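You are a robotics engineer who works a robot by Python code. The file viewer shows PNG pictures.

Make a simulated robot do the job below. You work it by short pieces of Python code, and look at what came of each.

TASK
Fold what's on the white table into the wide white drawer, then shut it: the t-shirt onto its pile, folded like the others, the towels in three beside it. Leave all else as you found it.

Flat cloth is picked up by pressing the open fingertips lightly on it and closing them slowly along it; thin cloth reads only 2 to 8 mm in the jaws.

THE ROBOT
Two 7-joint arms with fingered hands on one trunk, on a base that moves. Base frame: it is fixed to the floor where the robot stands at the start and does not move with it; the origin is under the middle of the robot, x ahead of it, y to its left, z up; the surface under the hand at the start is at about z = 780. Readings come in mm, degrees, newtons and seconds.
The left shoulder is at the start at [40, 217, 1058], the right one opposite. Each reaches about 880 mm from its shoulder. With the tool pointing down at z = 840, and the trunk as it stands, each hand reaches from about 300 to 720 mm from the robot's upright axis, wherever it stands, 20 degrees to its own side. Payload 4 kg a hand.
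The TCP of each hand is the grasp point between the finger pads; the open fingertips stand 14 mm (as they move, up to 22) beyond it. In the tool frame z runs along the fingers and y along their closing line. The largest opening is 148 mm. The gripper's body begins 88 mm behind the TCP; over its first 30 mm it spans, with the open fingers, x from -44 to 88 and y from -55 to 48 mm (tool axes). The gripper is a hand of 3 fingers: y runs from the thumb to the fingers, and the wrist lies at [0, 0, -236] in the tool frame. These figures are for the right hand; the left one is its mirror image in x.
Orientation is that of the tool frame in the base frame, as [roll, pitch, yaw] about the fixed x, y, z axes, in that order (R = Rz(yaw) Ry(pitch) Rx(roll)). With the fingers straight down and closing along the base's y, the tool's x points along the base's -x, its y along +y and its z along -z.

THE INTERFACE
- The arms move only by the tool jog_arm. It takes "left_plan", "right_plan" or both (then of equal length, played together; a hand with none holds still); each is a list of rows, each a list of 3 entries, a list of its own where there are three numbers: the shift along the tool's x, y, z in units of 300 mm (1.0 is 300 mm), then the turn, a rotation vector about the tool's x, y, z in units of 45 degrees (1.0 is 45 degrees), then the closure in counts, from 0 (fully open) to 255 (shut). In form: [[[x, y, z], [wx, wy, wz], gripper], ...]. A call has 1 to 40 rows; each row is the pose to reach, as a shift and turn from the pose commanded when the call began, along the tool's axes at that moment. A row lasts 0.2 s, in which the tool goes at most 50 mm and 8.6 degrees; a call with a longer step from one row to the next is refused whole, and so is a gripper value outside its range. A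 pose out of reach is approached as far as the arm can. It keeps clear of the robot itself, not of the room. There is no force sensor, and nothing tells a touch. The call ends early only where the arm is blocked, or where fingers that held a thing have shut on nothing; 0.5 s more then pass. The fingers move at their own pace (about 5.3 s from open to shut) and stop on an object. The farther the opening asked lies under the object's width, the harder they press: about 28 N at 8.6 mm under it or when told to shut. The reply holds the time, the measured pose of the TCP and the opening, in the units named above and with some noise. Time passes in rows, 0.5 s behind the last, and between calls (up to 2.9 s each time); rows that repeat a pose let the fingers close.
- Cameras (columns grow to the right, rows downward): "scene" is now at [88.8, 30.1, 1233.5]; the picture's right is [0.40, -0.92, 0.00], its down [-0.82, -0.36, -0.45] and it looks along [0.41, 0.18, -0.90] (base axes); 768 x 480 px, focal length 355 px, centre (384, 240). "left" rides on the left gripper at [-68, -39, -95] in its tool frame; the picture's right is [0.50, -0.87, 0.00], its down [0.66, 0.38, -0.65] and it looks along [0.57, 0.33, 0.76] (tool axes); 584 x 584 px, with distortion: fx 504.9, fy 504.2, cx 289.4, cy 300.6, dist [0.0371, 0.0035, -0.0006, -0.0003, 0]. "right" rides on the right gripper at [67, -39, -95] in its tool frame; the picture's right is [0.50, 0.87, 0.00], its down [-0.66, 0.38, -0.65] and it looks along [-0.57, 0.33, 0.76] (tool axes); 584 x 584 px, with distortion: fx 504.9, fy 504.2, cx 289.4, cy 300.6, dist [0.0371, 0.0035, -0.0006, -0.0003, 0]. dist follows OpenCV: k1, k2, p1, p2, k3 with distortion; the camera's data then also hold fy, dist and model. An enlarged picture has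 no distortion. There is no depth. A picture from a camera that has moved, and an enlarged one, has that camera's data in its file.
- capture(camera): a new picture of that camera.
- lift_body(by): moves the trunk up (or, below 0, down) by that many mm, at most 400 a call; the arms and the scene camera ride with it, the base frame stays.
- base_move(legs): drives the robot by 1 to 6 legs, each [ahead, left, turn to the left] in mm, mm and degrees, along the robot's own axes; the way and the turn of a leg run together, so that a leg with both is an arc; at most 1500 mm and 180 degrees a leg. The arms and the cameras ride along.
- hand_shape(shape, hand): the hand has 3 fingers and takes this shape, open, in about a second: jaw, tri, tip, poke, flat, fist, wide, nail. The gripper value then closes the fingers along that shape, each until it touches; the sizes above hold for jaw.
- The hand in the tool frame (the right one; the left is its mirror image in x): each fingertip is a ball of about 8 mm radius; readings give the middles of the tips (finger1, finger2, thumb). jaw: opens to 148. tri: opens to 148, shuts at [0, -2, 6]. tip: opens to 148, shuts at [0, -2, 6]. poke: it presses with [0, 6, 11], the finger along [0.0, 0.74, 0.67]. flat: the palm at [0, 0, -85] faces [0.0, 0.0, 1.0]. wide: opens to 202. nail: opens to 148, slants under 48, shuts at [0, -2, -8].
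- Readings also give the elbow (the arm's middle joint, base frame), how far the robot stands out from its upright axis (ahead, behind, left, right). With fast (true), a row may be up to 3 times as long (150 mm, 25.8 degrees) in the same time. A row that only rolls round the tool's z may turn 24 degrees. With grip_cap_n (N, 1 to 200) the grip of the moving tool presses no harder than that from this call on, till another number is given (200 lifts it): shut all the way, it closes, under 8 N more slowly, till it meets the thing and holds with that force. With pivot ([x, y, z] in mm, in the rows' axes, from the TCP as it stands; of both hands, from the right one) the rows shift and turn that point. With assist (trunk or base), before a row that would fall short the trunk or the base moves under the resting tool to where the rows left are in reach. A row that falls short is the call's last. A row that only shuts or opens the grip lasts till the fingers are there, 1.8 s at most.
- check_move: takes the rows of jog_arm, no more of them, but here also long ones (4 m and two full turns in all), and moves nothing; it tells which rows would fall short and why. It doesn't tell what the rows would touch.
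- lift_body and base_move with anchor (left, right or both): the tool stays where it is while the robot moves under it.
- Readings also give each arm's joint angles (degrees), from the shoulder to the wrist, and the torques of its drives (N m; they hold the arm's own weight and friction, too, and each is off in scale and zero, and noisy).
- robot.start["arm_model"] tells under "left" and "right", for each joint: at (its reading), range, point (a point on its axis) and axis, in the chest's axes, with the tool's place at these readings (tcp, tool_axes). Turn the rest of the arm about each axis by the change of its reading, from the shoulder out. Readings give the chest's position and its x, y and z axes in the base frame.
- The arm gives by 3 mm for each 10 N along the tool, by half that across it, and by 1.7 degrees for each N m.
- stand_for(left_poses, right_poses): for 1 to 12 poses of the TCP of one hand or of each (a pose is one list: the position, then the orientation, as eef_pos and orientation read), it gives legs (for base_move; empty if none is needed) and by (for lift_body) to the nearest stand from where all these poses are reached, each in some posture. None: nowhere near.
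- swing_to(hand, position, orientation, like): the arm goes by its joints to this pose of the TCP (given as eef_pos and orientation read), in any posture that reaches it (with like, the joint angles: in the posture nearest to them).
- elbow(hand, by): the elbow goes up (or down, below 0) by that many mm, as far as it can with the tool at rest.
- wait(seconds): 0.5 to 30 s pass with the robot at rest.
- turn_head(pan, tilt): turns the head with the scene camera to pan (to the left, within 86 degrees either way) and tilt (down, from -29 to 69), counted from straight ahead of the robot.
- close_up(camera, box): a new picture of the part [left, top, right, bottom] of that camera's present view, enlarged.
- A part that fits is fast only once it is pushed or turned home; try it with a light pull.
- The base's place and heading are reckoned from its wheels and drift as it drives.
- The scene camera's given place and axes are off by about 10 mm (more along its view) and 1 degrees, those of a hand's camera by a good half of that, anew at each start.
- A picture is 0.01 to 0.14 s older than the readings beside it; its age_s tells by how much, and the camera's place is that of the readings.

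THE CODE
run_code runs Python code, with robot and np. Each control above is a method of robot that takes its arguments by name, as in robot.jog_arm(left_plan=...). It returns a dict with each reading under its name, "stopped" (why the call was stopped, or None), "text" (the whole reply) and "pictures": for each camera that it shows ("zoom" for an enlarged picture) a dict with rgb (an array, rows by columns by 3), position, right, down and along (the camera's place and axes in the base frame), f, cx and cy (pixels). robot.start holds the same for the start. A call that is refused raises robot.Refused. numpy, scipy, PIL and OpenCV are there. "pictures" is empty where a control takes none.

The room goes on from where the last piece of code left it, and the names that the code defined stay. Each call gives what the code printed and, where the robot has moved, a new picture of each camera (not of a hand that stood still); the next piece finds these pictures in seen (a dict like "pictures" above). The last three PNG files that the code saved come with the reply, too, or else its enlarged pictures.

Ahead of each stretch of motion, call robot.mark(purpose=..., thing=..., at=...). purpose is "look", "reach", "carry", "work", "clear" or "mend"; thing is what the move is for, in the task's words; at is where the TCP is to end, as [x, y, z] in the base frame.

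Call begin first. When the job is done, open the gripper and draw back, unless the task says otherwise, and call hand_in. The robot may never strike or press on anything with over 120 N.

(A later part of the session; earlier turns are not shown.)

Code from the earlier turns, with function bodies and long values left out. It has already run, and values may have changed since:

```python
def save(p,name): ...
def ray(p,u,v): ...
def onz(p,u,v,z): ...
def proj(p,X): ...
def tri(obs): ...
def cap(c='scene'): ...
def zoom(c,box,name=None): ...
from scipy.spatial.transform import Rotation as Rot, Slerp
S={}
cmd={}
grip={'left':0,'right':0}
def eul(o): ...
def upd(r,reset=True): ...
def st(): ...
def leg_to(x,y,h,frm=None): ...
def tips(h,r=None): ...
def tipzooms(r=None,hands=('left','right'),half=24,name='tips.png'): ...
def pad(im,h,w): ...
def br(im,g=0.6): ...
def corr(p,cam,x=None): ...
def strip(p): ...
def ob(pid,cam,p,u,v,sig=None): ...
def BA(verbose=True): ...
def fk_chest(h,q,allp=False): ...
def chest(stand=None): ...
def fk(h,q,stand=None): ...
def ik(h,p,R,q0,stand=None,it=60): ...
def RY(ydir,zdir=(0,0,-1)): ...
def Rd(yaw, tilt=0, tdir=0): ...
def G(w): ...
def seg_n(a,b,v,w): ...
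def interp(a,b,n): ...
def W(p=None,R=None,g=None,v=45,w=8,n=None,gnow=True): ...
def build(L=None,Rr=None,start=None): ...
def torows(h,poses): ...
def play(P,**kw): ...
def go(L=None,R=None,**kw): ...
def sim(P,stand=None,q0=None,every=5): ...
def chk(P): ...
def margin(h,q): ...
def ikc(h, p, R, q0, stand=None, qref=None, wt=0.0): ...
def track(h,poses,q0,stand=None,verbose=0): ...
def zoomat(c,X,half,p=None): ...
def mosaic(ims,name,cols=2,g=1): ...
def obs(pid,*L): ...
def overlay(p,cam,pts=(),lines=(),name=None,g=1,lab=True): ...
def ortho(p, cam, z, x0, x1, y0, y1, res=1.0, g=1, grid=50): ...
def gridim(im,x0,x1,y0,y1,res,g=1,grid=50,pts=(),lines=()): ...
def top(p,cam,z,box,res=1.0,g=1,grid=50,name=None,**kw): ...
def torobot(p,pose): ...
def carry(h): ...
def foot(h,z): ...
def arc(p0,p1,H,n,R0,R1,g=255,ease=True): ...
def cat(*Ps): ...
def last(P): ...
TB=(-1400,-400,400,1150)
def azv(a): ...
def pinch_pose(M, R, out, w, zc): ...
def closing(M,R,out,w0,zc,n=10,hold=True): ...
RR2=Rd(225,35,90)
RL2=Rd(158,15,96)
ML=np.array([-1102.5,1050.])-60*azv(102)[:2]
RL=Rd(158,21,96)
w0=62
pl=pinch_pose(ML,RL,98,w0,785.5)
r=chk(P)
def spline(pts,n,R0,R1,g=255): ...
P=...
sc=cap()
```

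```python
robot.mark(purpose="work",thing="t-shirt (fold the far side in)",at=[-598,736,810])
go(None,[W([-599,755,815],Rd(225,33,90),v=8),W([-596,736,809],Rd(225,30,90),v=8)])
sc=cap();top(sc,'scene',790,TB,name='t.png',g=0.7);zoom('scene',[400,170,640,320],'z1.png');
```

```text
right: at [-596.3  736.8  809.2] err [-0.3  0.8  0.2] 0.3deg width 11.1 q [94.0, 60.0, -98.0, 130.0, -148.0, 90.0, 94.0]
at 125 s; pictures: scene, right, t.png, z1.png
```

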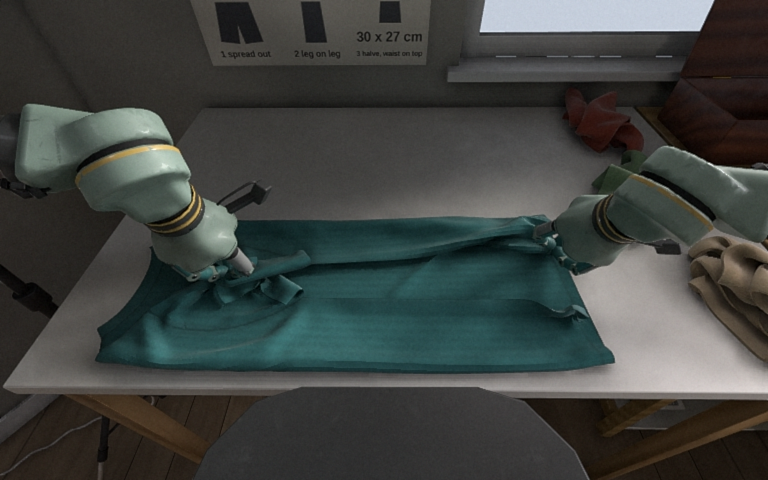

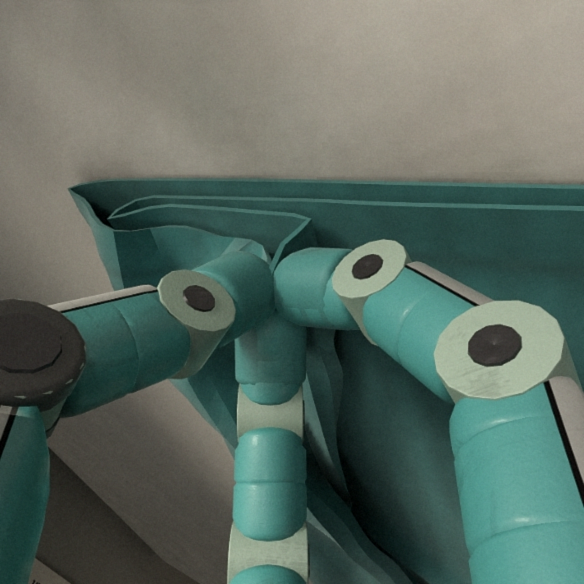

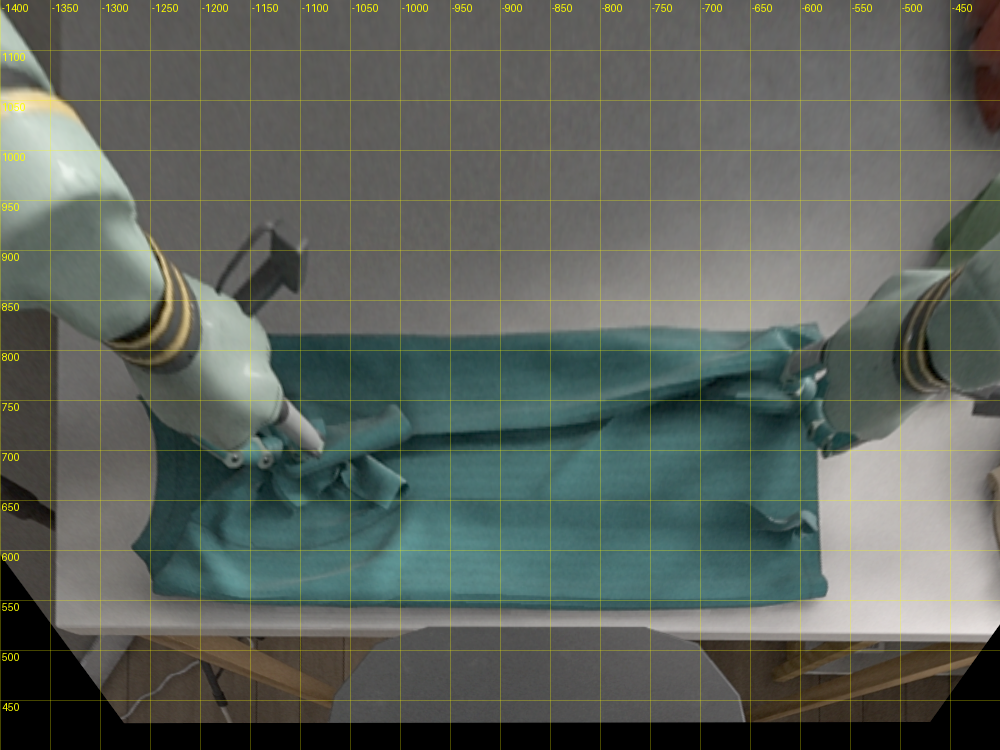

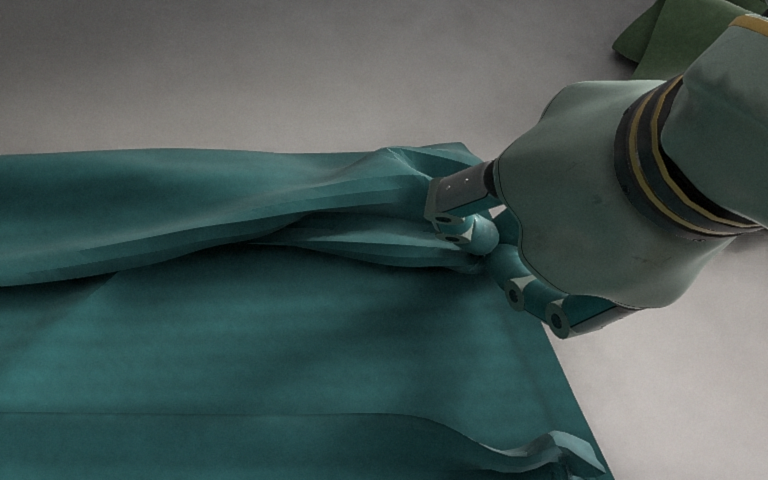

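```python
robot.mark(purpose="clear",thing="t-shirt (far flap)",at=[-1150,700,920])
go([W([-1094,682,818],v=6),W([-1094,672,821],g=G(45),n=7),W([-1094,655,845],Rd(158,8,96),v=12),W([-1200,690,930],Rd(150),g=G(60),v=35)],
   [W([-596,732,805],v=6),W([-596,722,812],g=G(40),n=7),W([-596,700,835],Rd(225,18,90),v=12),W([-530,660,930],Rd(225),g=G(60),v=35)])
sc=cap();top(sc,'scene',790,TB,name='t.png',g=0.7);zoom('scene',[70,160,650,420],'z1.png');
```

```text
left: at [-1200.    689.2   929.5] err [ 0.  -0.8 -0.5] 0.3deg width 59.9 q [134.0, 55.0, -127.0, 106.0, -99.0, 103.0, -111.0]
right: at [-530.2  660.3  929.8] err [-0.2  0.3 -0.2] 0.1deg width 59.6 q [119.0, 62.0, -101.0, 112.0, -114.0, 121.0, 54.0]
at 129 s; pictures: scene, right, left, t.png, z1.png
```

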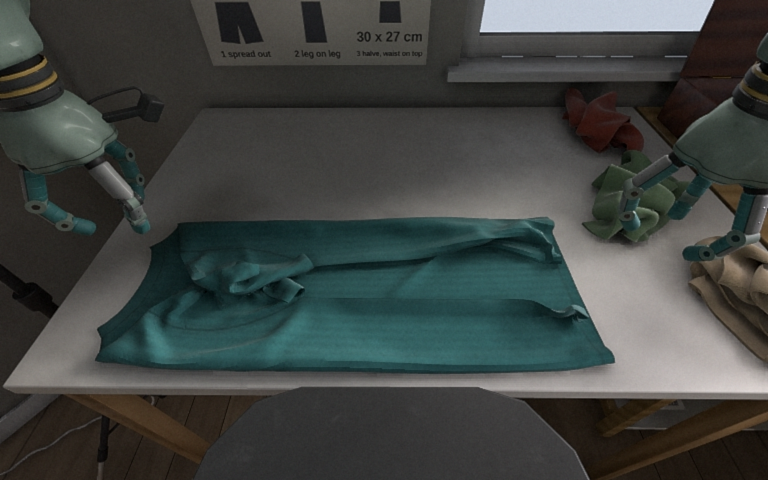

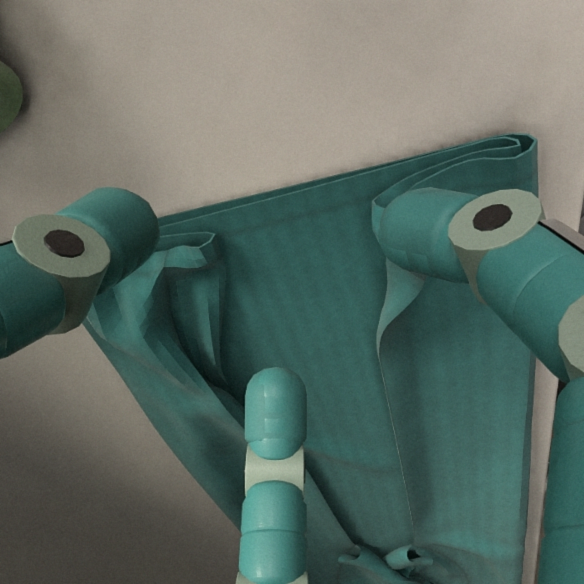

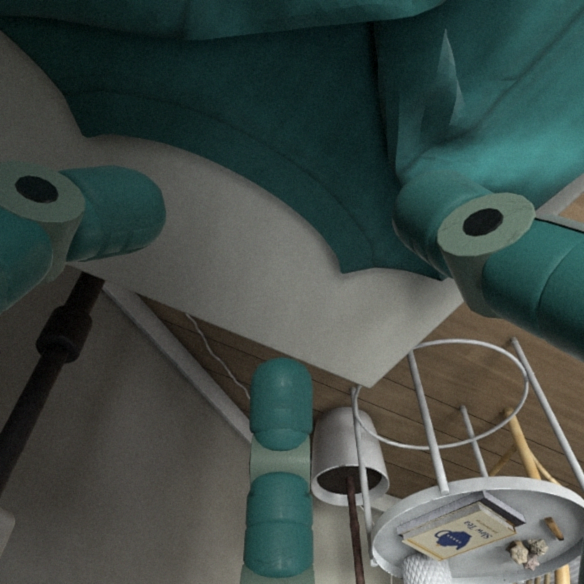

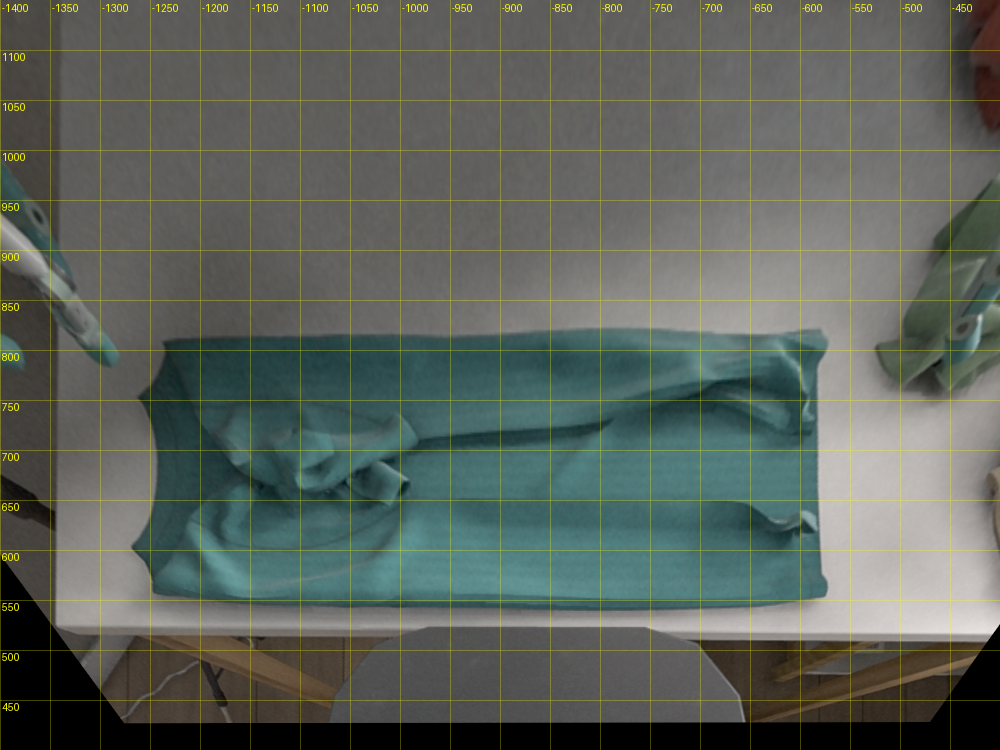

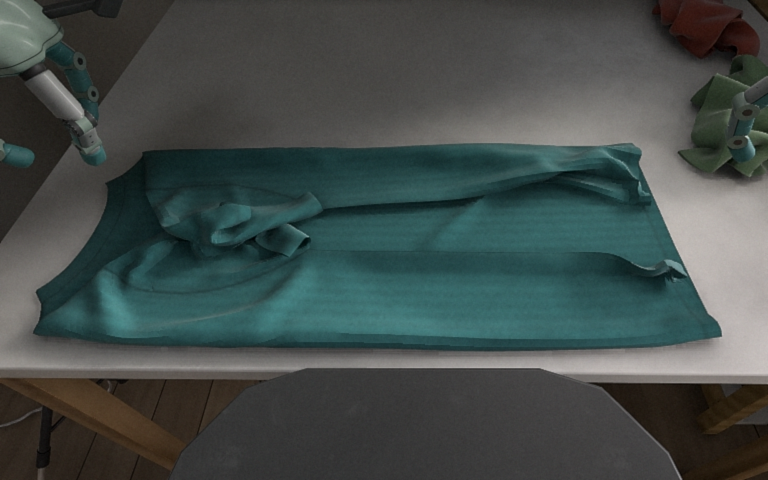

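```python
za=zoom('scene',[180,230,330,325]);zb=zoom('right',[300,484,400+20,584]);zc=zoom('scene',[85,215,245,375]);zd=zoom('left',[300,130,480,310])
mosaic([za,zb,zc,zd],'m.png',g=0.6)
sc12=seen['scene'];L12=seen['left'];R12=seen['right']
A_=corr(sc12,'scene');B_=corr(L12,'left');C_=corr(R12,'right')
print('neck near',tri([(A_,97,330),(B_,341,273)]),'neck far',tri([(A_,150,247),(B_,83,136)]))
print('corner near',tri([(A_,96,360),(B_,441,279)]),'far',onz(A_,179,223,786))
print('hem near',tri([(A_,614,361),(C_,535,136)]))
```

```text
cell 768 584
neck near (array([-1276.8,   606.3,   778.9]), [0.5, 0.5]) neck far (array([-1274.4,   766. ,   774.4]), [0.9, 0.9])
corner near (array([-1244.7,   557.9,   789.3]), [0.9, 0.9]) far [-1238.3   812.7   786. ]
hem near (array([-575.7,  553.3,  792.3]), [1.6, 1.6])
at 129 s; pictures: m.png
```

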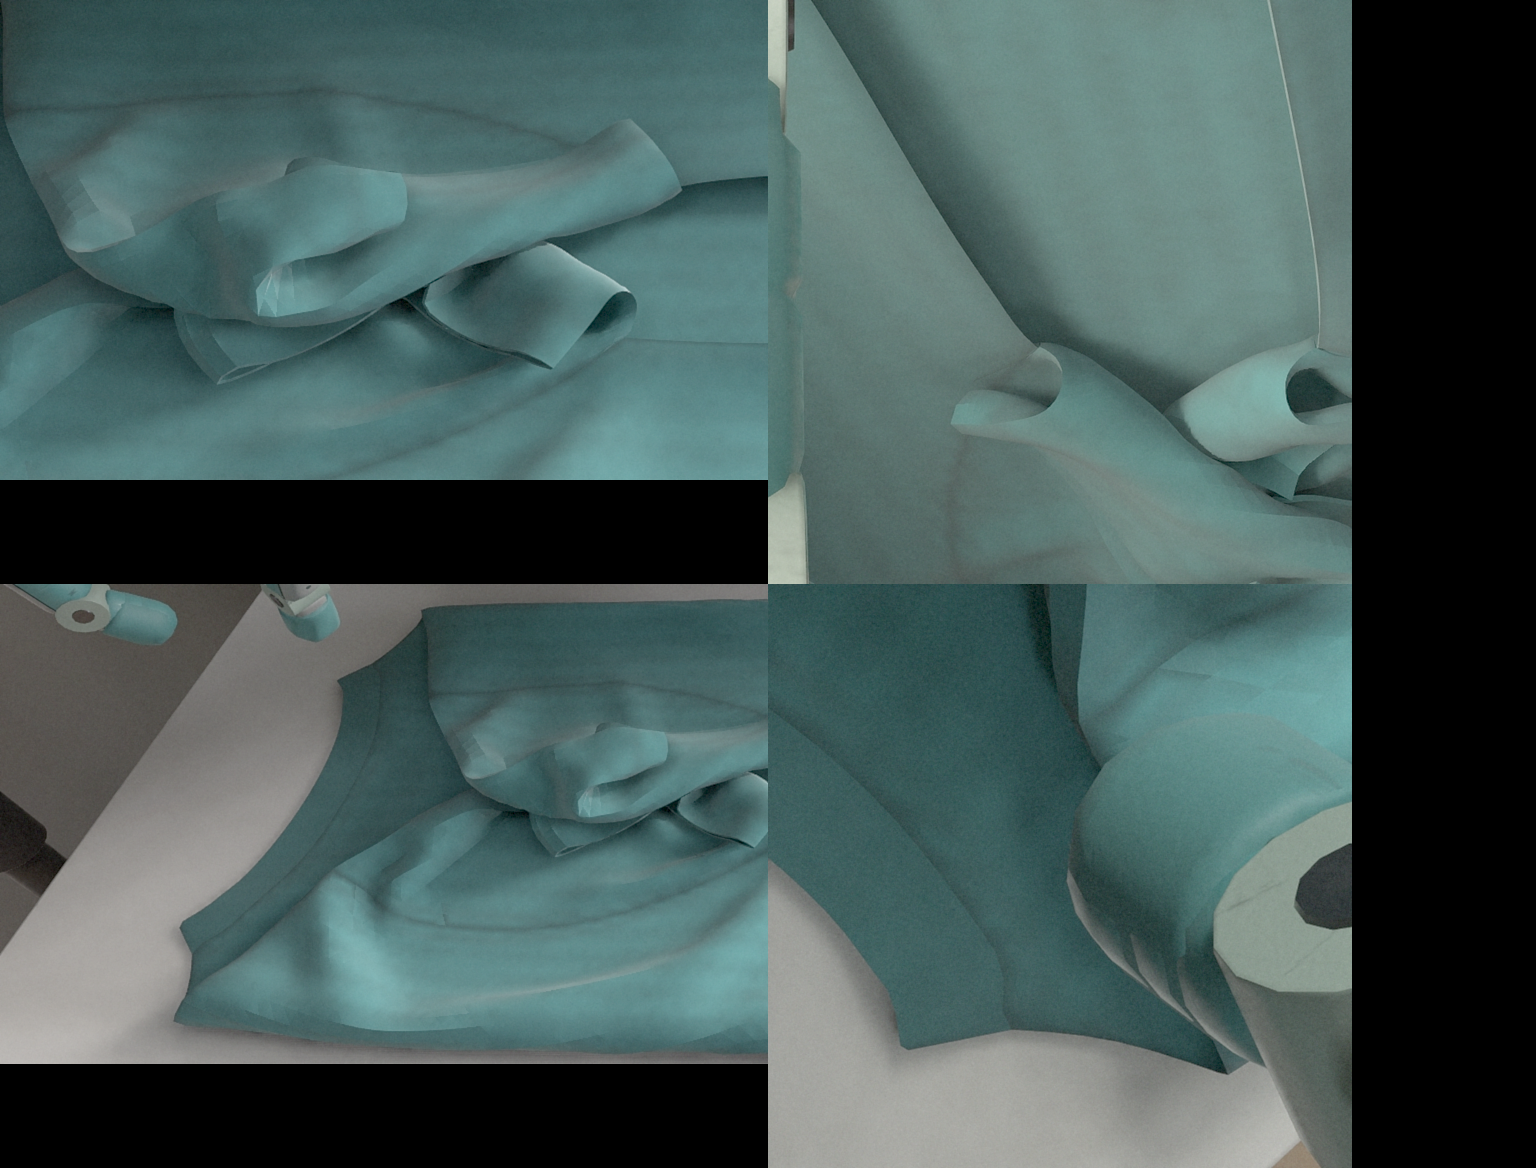

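```python
def simstand(stand,L,R,start=None,q0=None,every=4):
    c,C=chest();c2,C2=chest(stand)
    st_=start or {h:(c2+C2@C.T@(cmd[h][0]-c),Rot.from_matrix(C2@C.T)*cmd[h][1],grip[h]) for h in('left','right')}
    P=build(L,R,start=st_);sim(P,stand,q0=q0,every=every);return P
stand=(-650,225,90,1060)
Ry=Rd(240)
P=simstand(stand,[W([-595,790,850],Ry),W([-595,790,795]),W([-690,790,950]),W([-790,790,830],Rd(240,15,0))],[W([-595,580,850],Ry),W([-595,580,795]),W([-690,580,950]),W([-790,580,830],Rd(240,15,0))])
```

```text
left 0 [-956.6  680.7  954. ] [130, 51, -124, 105, -98, 100, -98] err 0 0 elbow [-1135.   465.  1210.]
left 4 [-825.1  720.4  916.2] [118, 33, -116, 100, -96, 93, -51] err 0 0 elbow [-1044.   553.  1200.]
left 8 [-693.6  760.2  878.4] [109, 13, -112, 82, -96, 91, -17] err 0 0 elbow [-923.  610. 1169.]
left 12 [-595.   790.   822.5] [100, -4, -112, 59, -96, 91, 1] err 0 0 elbow [-812.  623. 1113.]
left 16 [-652.  790.  888.] [107, 5, -111, 67, -94, 95, -2] err 0 0 elbow [-868.  617. 1162.]
left 20 [-740.  790.  890.] [107, 22, -109, 79, -93, 90, -4] err 0 0 elbow [-975.  602. 1157.]
left 22 [-790.  790.  830.] [99, 32, -107, 83, -93, 80, -7] err 0 0 elbow [-1036.   586.  1106.]
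left worst 0.0 min margin 19
right 0 [-342.4  637.   954. ] [116, 60, -100, 115, -113, 119, 59] err 0 0 elbow [-133.  455. 1150.]
right 4 [-434.3  616.3  916.2] [108, 50, -95, 124, -111, 111, 77] err 0 0 elbow [-175.  512. 1139.]
right 8 [-526.1  595.5  878.4] [101, 35, -92, 127, -114, 106, 92] err 0 0 elbow [-248.  575. 1120.]
right 12 [-595.   580.   822.5] [94, 23, -95, 126, -121, 103, 101] err 0 0 elbow [-318.  612. 1081.]
right 16 [-652.  580.  888.] [100, 14, -89, 118, -114, 108, 100] err 0 0 elbow [-376.  621. 1125.]
right 20 [-740.  580.  890.] [103, -5, -93, 100, -112, 112, 97] err 0 0 elbow [-495.  616. 1145.]
right 22 [-790.  580.  830.] [100, -19, -101, 83, -113, 113, 93] err 0 0 elbow [-578.  598. 1113.]
right worst 0.0 min margin 4
at 129 s; pictures: none, as the robot has not moved
```

```python
robot.mark(purpose="reach",thing="t-shirt (hem corners)",at=[-595,790,830])
upd(robot.base_move(legs=[leg_to(-680,228,90)]))
print(S['robot x, y, heading'])
sc=cap();top(sc,'scene',790,(-1400,-200,450,950),name='t.png',g=0.7);
```

```text
[-676.5, 235.0, 90.2]
at 131 s; pictures: scene, right, left, t.png
```

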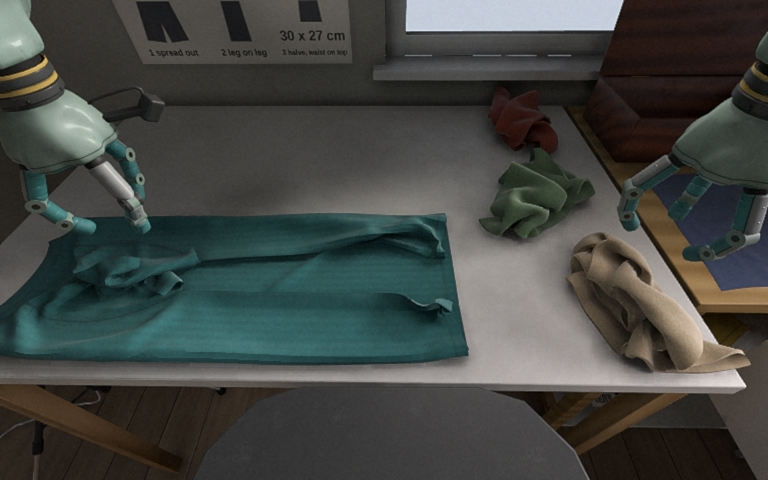

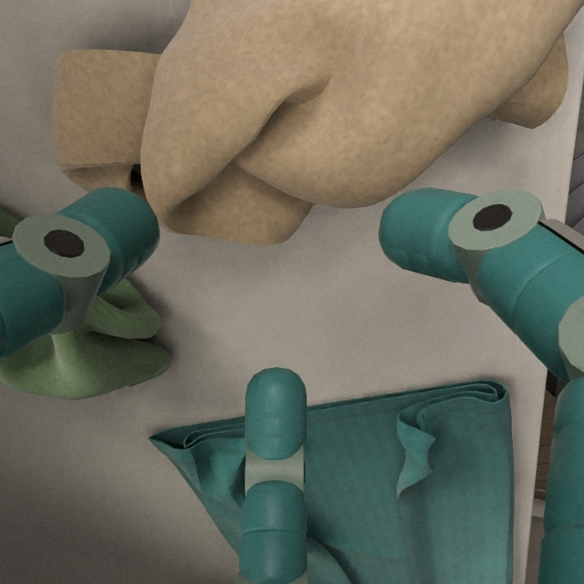

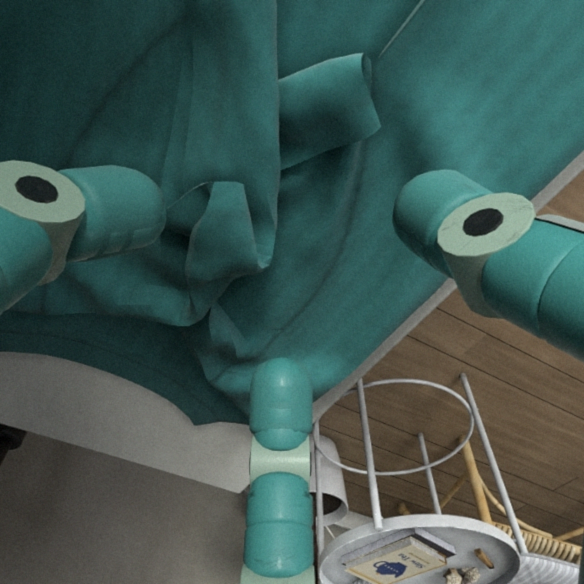

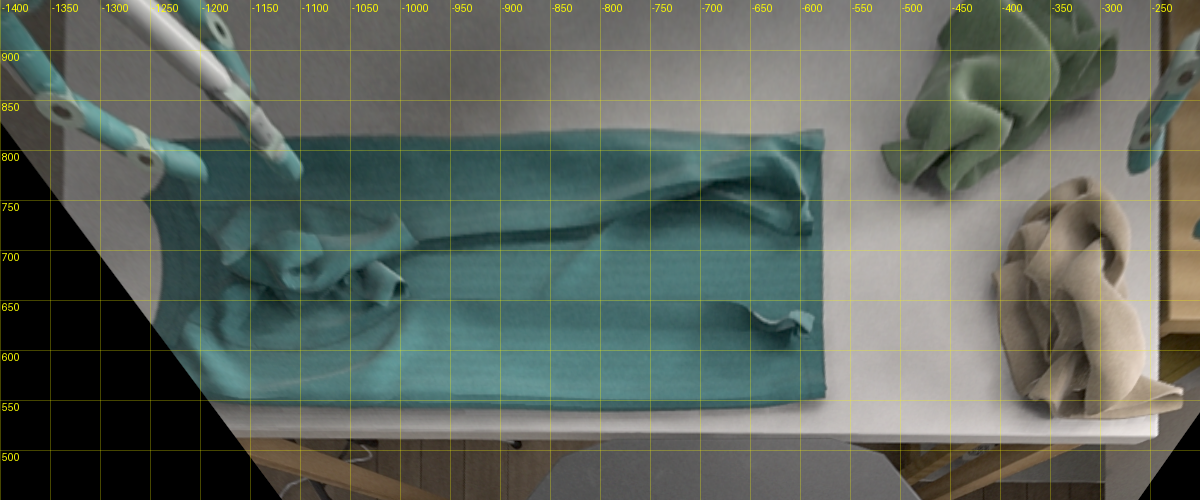

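```python
PL=np.array([-597,788.]);PR=np.array([-595,584.]);Ry=Rd(240)
robot.mark(purpose="reach",thing="t-shirt (hem corners)",at=[*PL,795])
P=build([W([*PL,845],Ry,g=G(56),v=42),W([*PL,806],v=16),W([*PL,794.5],v=5)],[W([*PR,845],Ry,g=G(56),v=42),W([*PR,806],v=16),W([*PR,794],v=5)])
play(P);print(tips('left'),tips('right'))
Lb=cap('left');Rb=cap('right')
go([W(g=255,n=11,gnow=False),W(n=2)],[W(g=255,n=11,gnow=False),W(n=2)])
print(S['left_fingertips'],S['right_fingertips'])
mosaic([Lb,Rb],'m.png',g=0.7)
```

```text
left: at [-597.   788.7  798.1] err [0.  0.7 3.6] 0.3deg width 54.4 q [101.0, -7.0, -112.0, 58.0, -96.0, 92.0, 4.0]
right: at [-596.3  584.1  797.3] err [-1.3  0.1  3.3] 0.3deg width 55.5 q [95.0, 28.0, -94.0, 130.0, -121.0, 103.0, 100.0]
[[-633.   788.5  792.5]
 [-579.1  758.1  791.4]
 [-578.9  818.8  791.5]] [[-578.5  552.6  790.1]
 [-631.9  584.7  790.8]
 [-578.2  615.1  790.6]]
left: at [-596.9  788.6  795.7] err [0.1 0.6 1.2] 0.2deg width 19.6 q [101.0, -7.0, -112.0, 59.0, -96.0, 91.0, 4.0]
right: at [-595.9  584.1  795.3] err [-0.9  0.1  1.3] 0.1deg width 20.4 q [95.0, 28.0, -95.0, 130.0, -121.0, 103.0, 100.0]
[[-8.8, 4.2, 2.4], [7.8, 4.2, 1.5], [0.0, -11.3, 2.6]] [[8.1, 4.2, 0.9], [-8.7, 3.5, 0.7], [-0.2, -11.7, 2.9]]
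cell 584 584
at 141 s; pictures: scene, right, left, m.png
```

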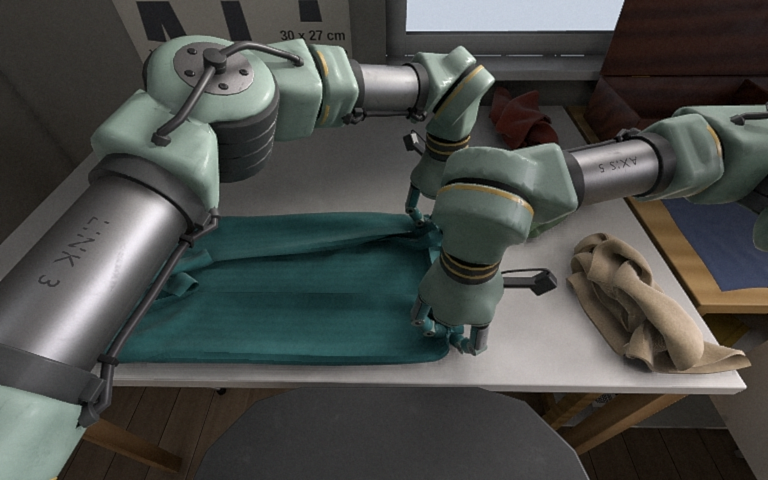

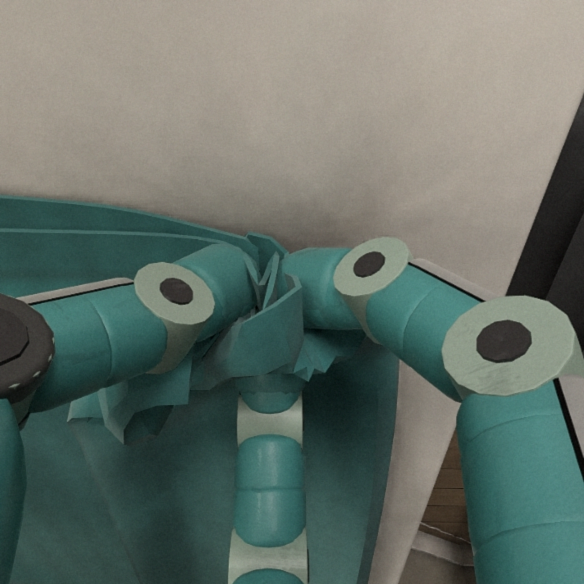

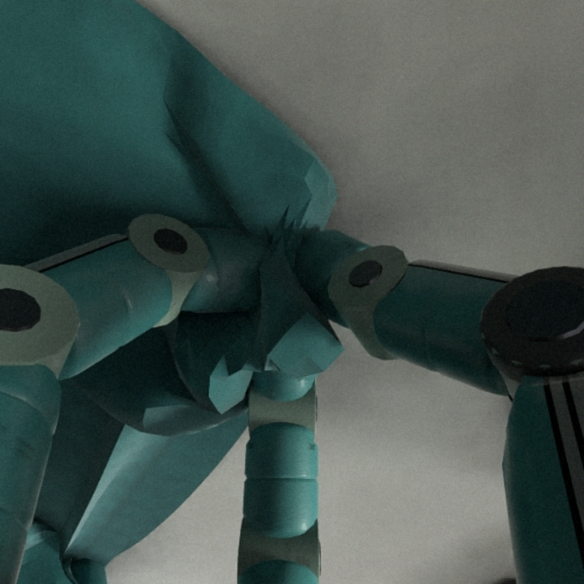

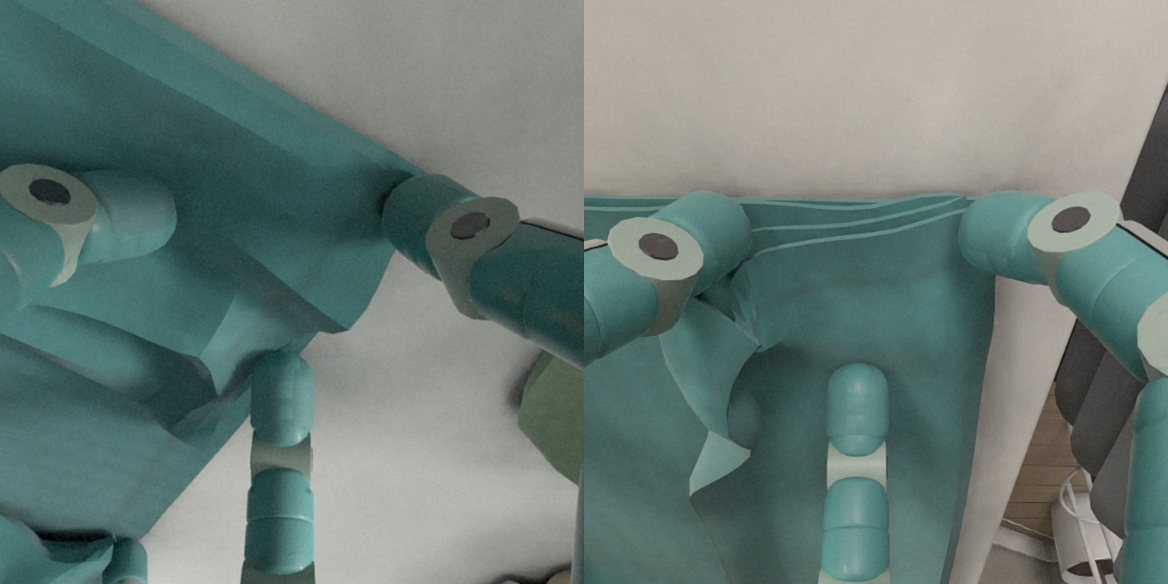

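```python
robot.mark(purpose="work",thing="t-shirt (halve: hem up to the shoulders)",at=[-1195,785,830])
P={'left':spline([cmd['left'][0],[-620,786,845],[-665,785,905],[-730,785,950]],10,Ry,Ry),
   'right':spline([cmd['right'][0],[-618,586,845],[-663,587,905],[-728,587,950]],10,Ry,Ry)}
play(P)
x,y,hd=S['robot x, y, heading']
upd(robot.base_move(legs=[leg_to(x-385,y-3,hd)]));st()
sc=cap();top(sc,'scene',790,(-1400,-400,450,950),name='t.png',g=0.7);
```

```text
left: at [-731.7  785.2  950.2] err [-1.7  0.2  0.2] 0.2deg width 18.9 q [119.0, 12.0, -111.0, 73.0, -91.0, 103.0, -8.0]
right: at [-729.7  586.8  949.9] err [-1.7 -0.2 -0.1] 0.2deg width 20.0 q [111.0, 6.0, -83.0, 106.0, -105.0, 114.0, 95.0]
t 146.5 | left_eef_pos [-1119.7, 784.7, 950.0] | left_orientation [-179.8, 0.1, -30.2] | left_width 18.9
left_joint angles [118.8, 11.7, -111.2, 72.7, -91.4, 103.1, -8.1] | left_elbow [-1329.0, 595.0, 1195.0]
right_eef_pos [-1117.1, 585.7, 949.7] | right_orientation [180.0, -0.2, -30.0] | right_width 20.0
right_joint angles [110.9, 6.1, -82.8, 106.7, -104.8, 113.5, 95.2] | right_elbow [-840.0, 614.0, 1164.0]
robot x, y, heading [-1065.4, 229.0, 90.5]
trunk travel left (down, up) [-199.0, 307.0]
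head pan, tilt [0.1, 47.9]
at 147 s; pictures: scene, right, left, t.png
```

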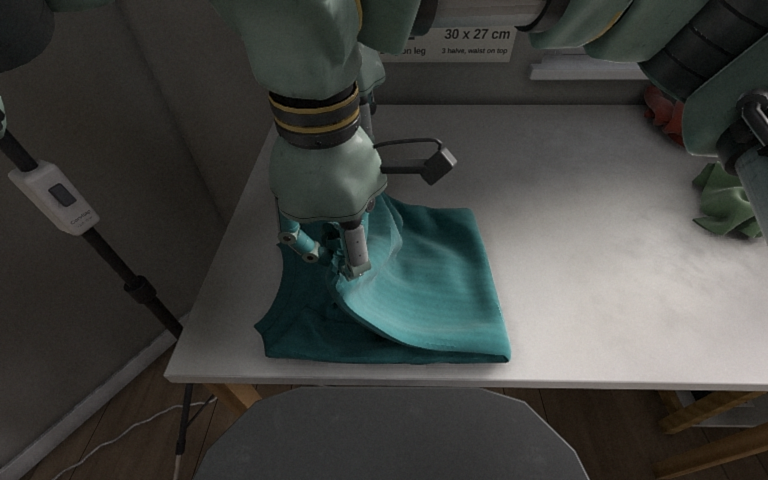

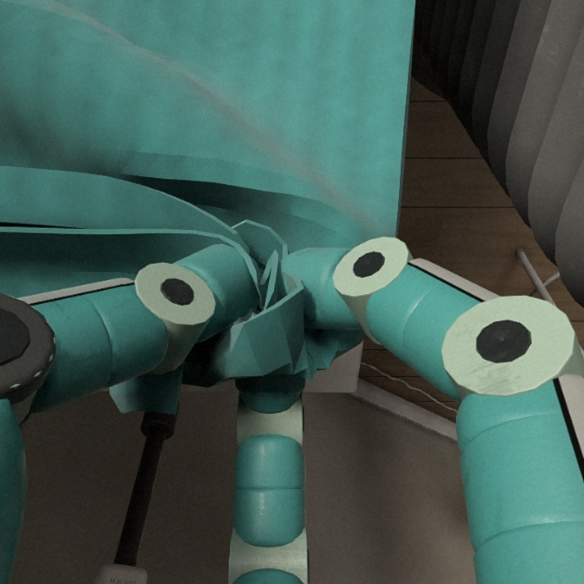

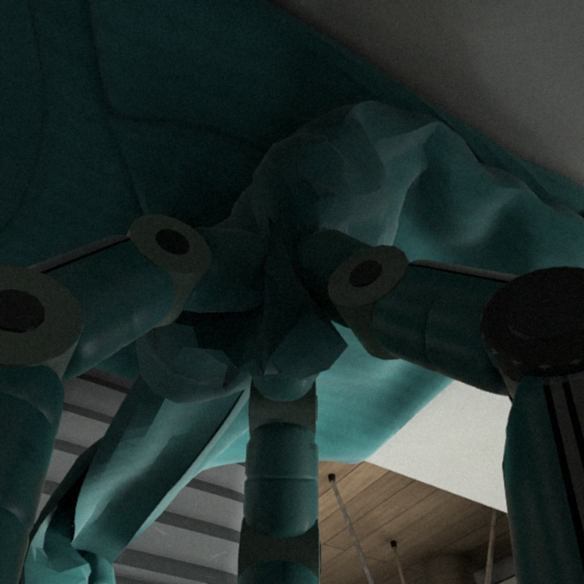

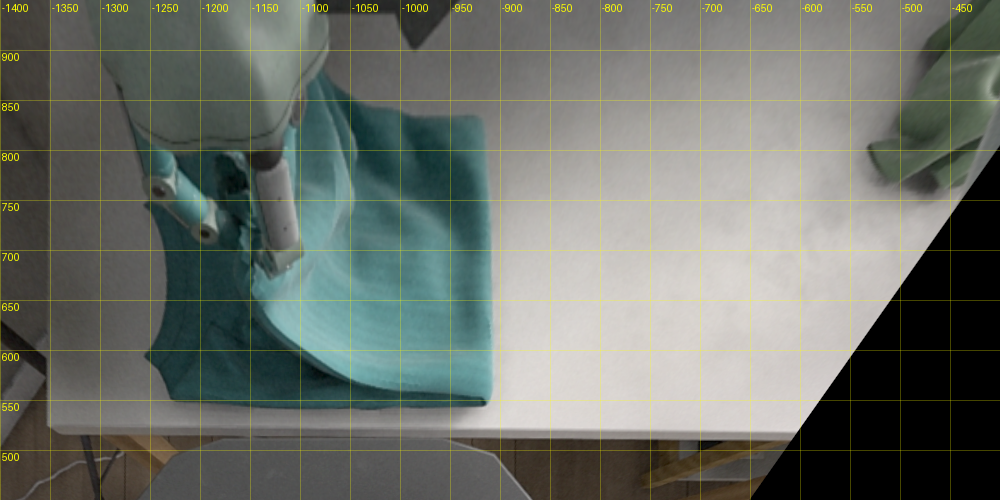

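```python
Re=Rd(240,12,0)
P={'left':spline([cmd['left'][0],[-1160,783,905],[-1185,783,860],[-1194,783,822]],12,cmd['left'][1],Re),
   'right':spline([cmd['right'][0],[-1158,585,905],[-1183,584,860],[-1192,583,822]],12,cmd['right'][1],Re)}
r=chk(P)
if 'every row' in r['text']:
    play(P)
    sc=cap();top(sc,'scene',795,(-1400,-700,450,950),res=0.7,name='t.png',g=0.7);
```

```text
every row is in reach
left fingertips at the last pose, as now bent (base frame): [[-1202.0, 784.0, 818.0], [-1188.0, 776.0, 822.0], [-1187.0, 793.0, 820.0]]
right fingertips at the last pose, as now bent (base frame): [[-1187.0, 576.0, 822.0], [-1201.0, 584.0, 819.0], [-1185.0, 593.0, 820.0]]
left: at [-1193.7   782.6   822.2] err [ 0.3 -0.4  0.2] 0.3deg width 18.9 q [104.0, 31.0, -108.0, 88.0, -94.0, 83.0, -3.0]
right: at [-1191.8   583.2   821.6] err [ 0.2  0.2 -0.4] 0.1deg width 20.0 q [103.0, -14.0, -98.0, 91.0, -111.0, 111.0, 97.0]
at 150 s; pictures: scene, right, left, t.png
```

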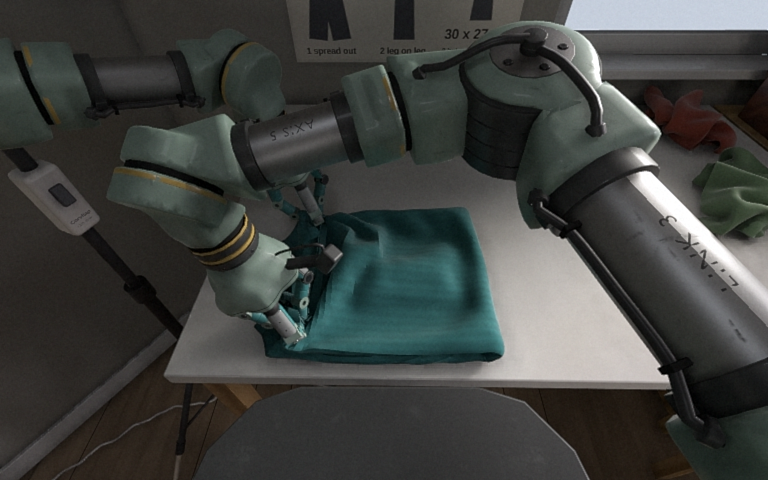

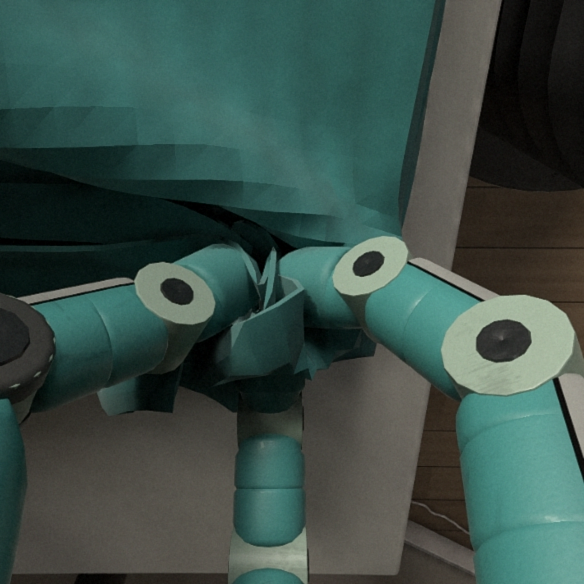

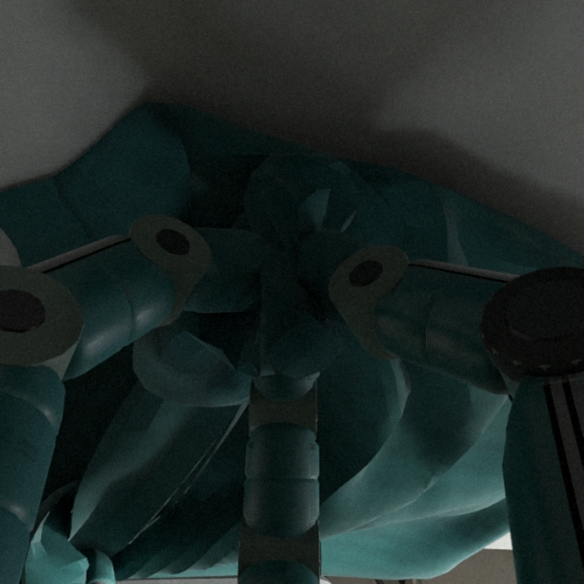

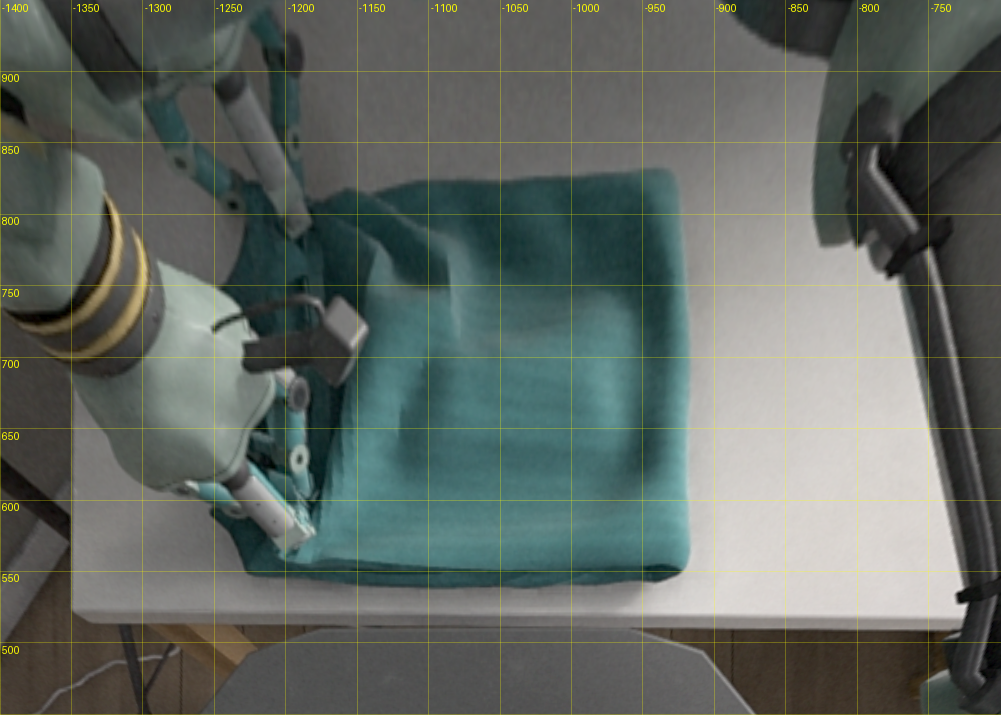

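```python
robot.mark(purpose="clear",thing="t-shirt (hem)",at=[-1205,783,880])
go([W([-1196,783,815],v=6),W([-1205,783,820],g=G(60),n=9),W([-1205,783,880],Ry,g=G(68),v=18)],
   [W([-1194,582,815],v=6),W([-1203,580,820],g=G(60),n=9),W([-1200,582,880],Ry,g=G(68),v=18)])
sc=cap();Lc=cap('left');Rc=cap('right');BX=(-1330,-880,500,880)
mosaic([top(sc,'scene',795,BX,res=0.7,g=0.7),top(Lc,'left',793,BX,res=0.7,g=0.5),top(Rc,'right',793,BX,res=0.7,g=0.6),zoom('scene',[230,190,520,380])],'t.png')
```

```text
left: at [-1204.6   782.6   880.1] err [ 0.4 -0.4  0.1] 0.1deg width 67.3 q [114.0, 24.0, -113.0, 85.0, -96.0, 96.0, -5.0]
right: at [-1199.2   581.9   879.9] err [ 0.8 -0.1 -0.1] 0.2deg width 67.7 q [104.0, -7.0, -88.0, 98.0, -110.0, 107.0, 101.0]
cell 768 543
at 154 s; pictures: scene, right, left, t.png
```

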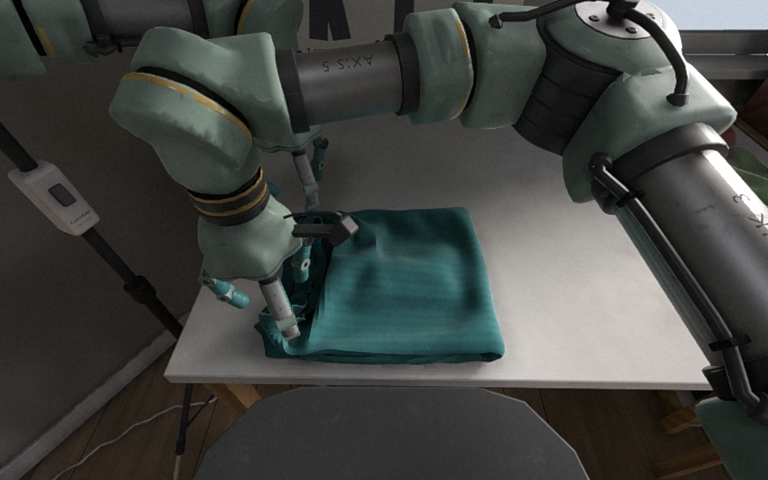

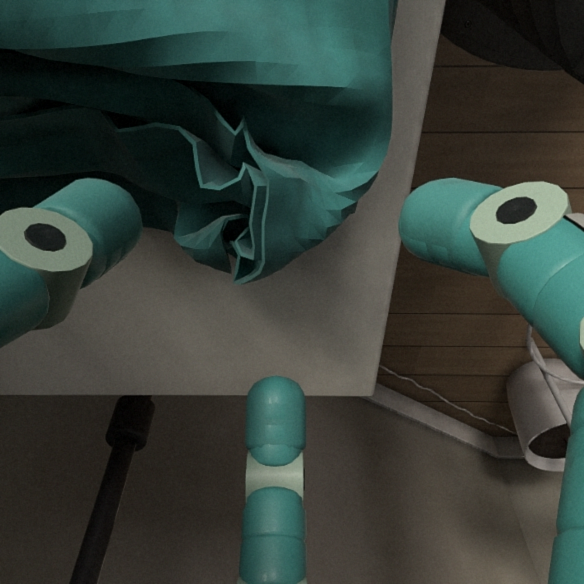

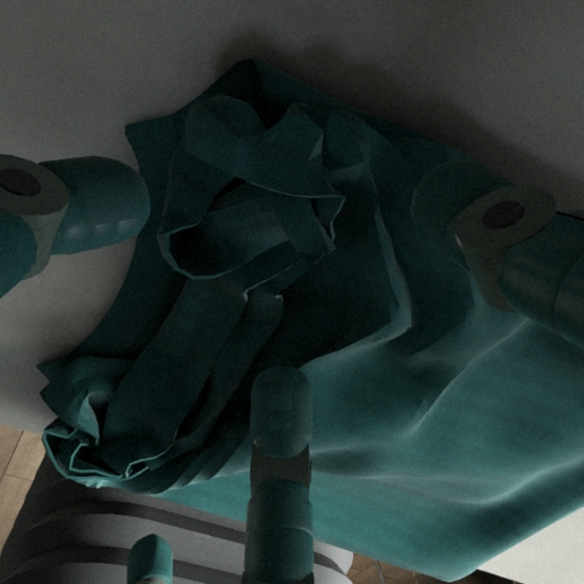

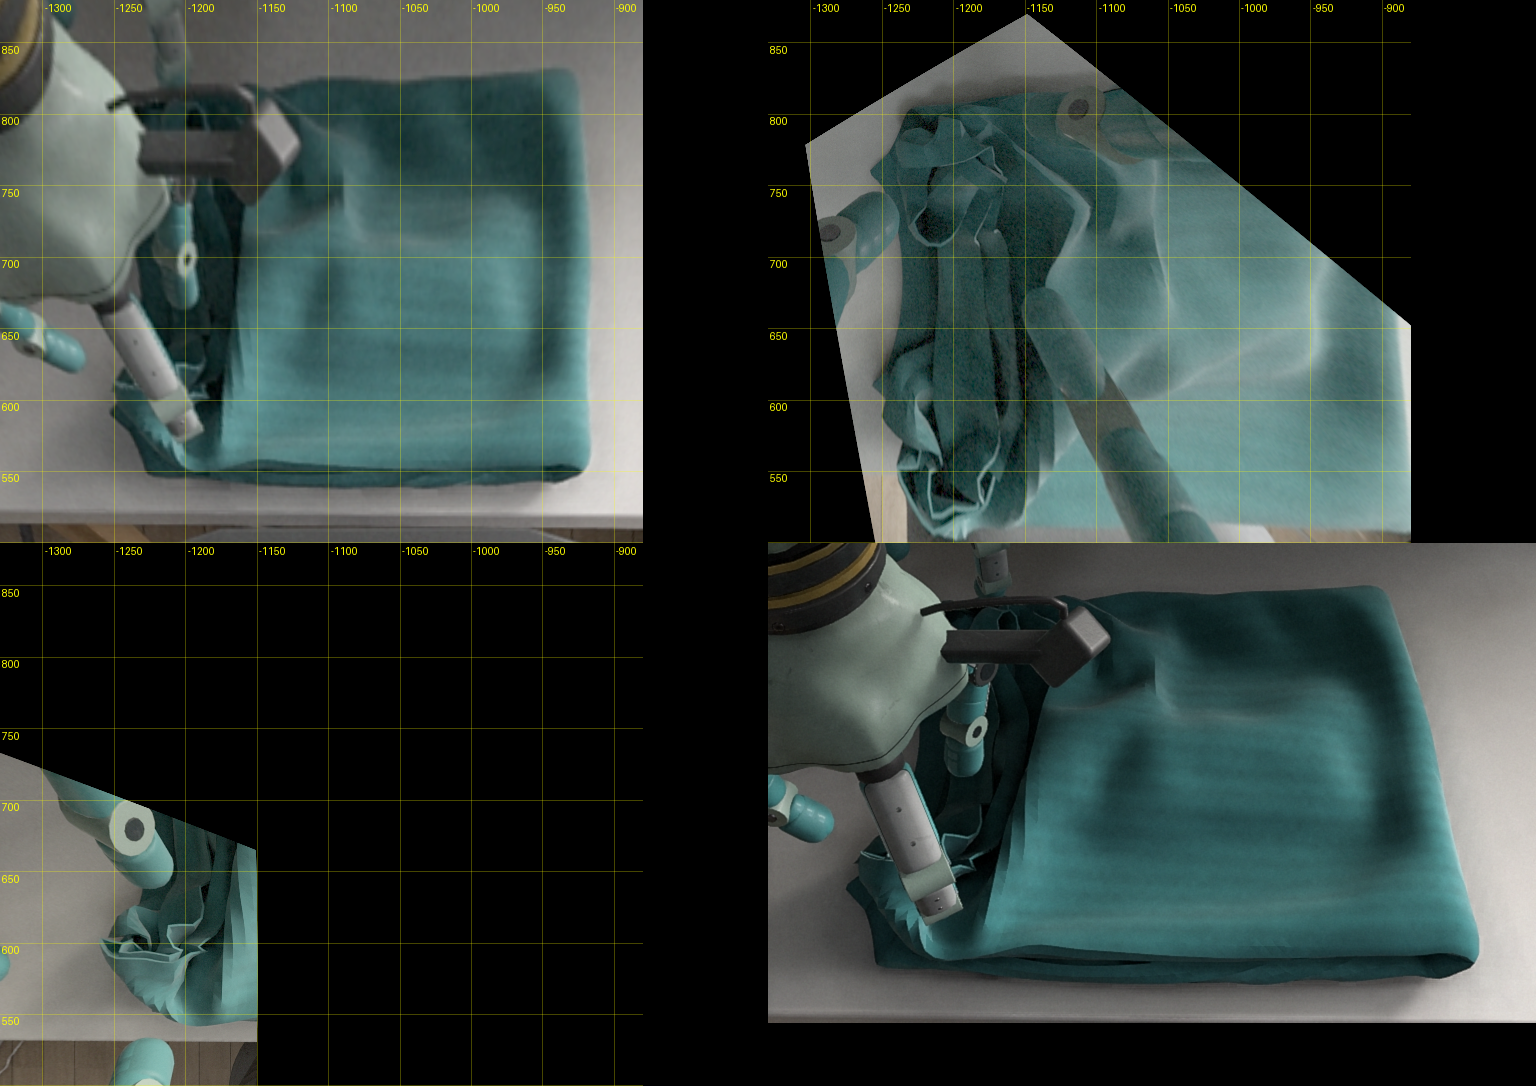

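```python
robot.mark(purpose="reach",thing="t-shirt (folded packet)",at=[-1125,778,800])
upd(robot.base_move(legs=[leg_to(-1050,140,90)]));st()
sc=cap();BX=(-1350,-850,450,900)
mosaic([top(sc,'scene',797,BX,res=0.7,g=0.7),zoom('scene',[230,150,490,320])],'t.png')
```

```text
t 155.9 | left_eef_pos [-1186.1, 694.6, 879.0] | left_orientation [180.0, 0.1, -30.5] | left_width 67.7
left_joint angles [113.6, 24.2, -113.4, 84.4, -96.2, 95.5, -5.5] | left_elbow [-1390.0, 503.0, 1156.0]
right_eef_pos [-1182.8, 493.8, 879.4] | right_orientation [179.9, -0.1, -30.6] | right_width 67.7
right_joint angles [104.4, -6.7, -88.2, 97.9, -110.1, 107.0, 100.9] | right_elbow [-905.0, 529.0, 1119.0]
robot x, y, heading [-1051.3, 139.8, 89.8]
trunk travel left (down, up) [-199.0, 307.0]
head pan, tilt [0.1, 47.9]
cell 768 643
at 156 s; pictures: scene, right, left, t.png
```

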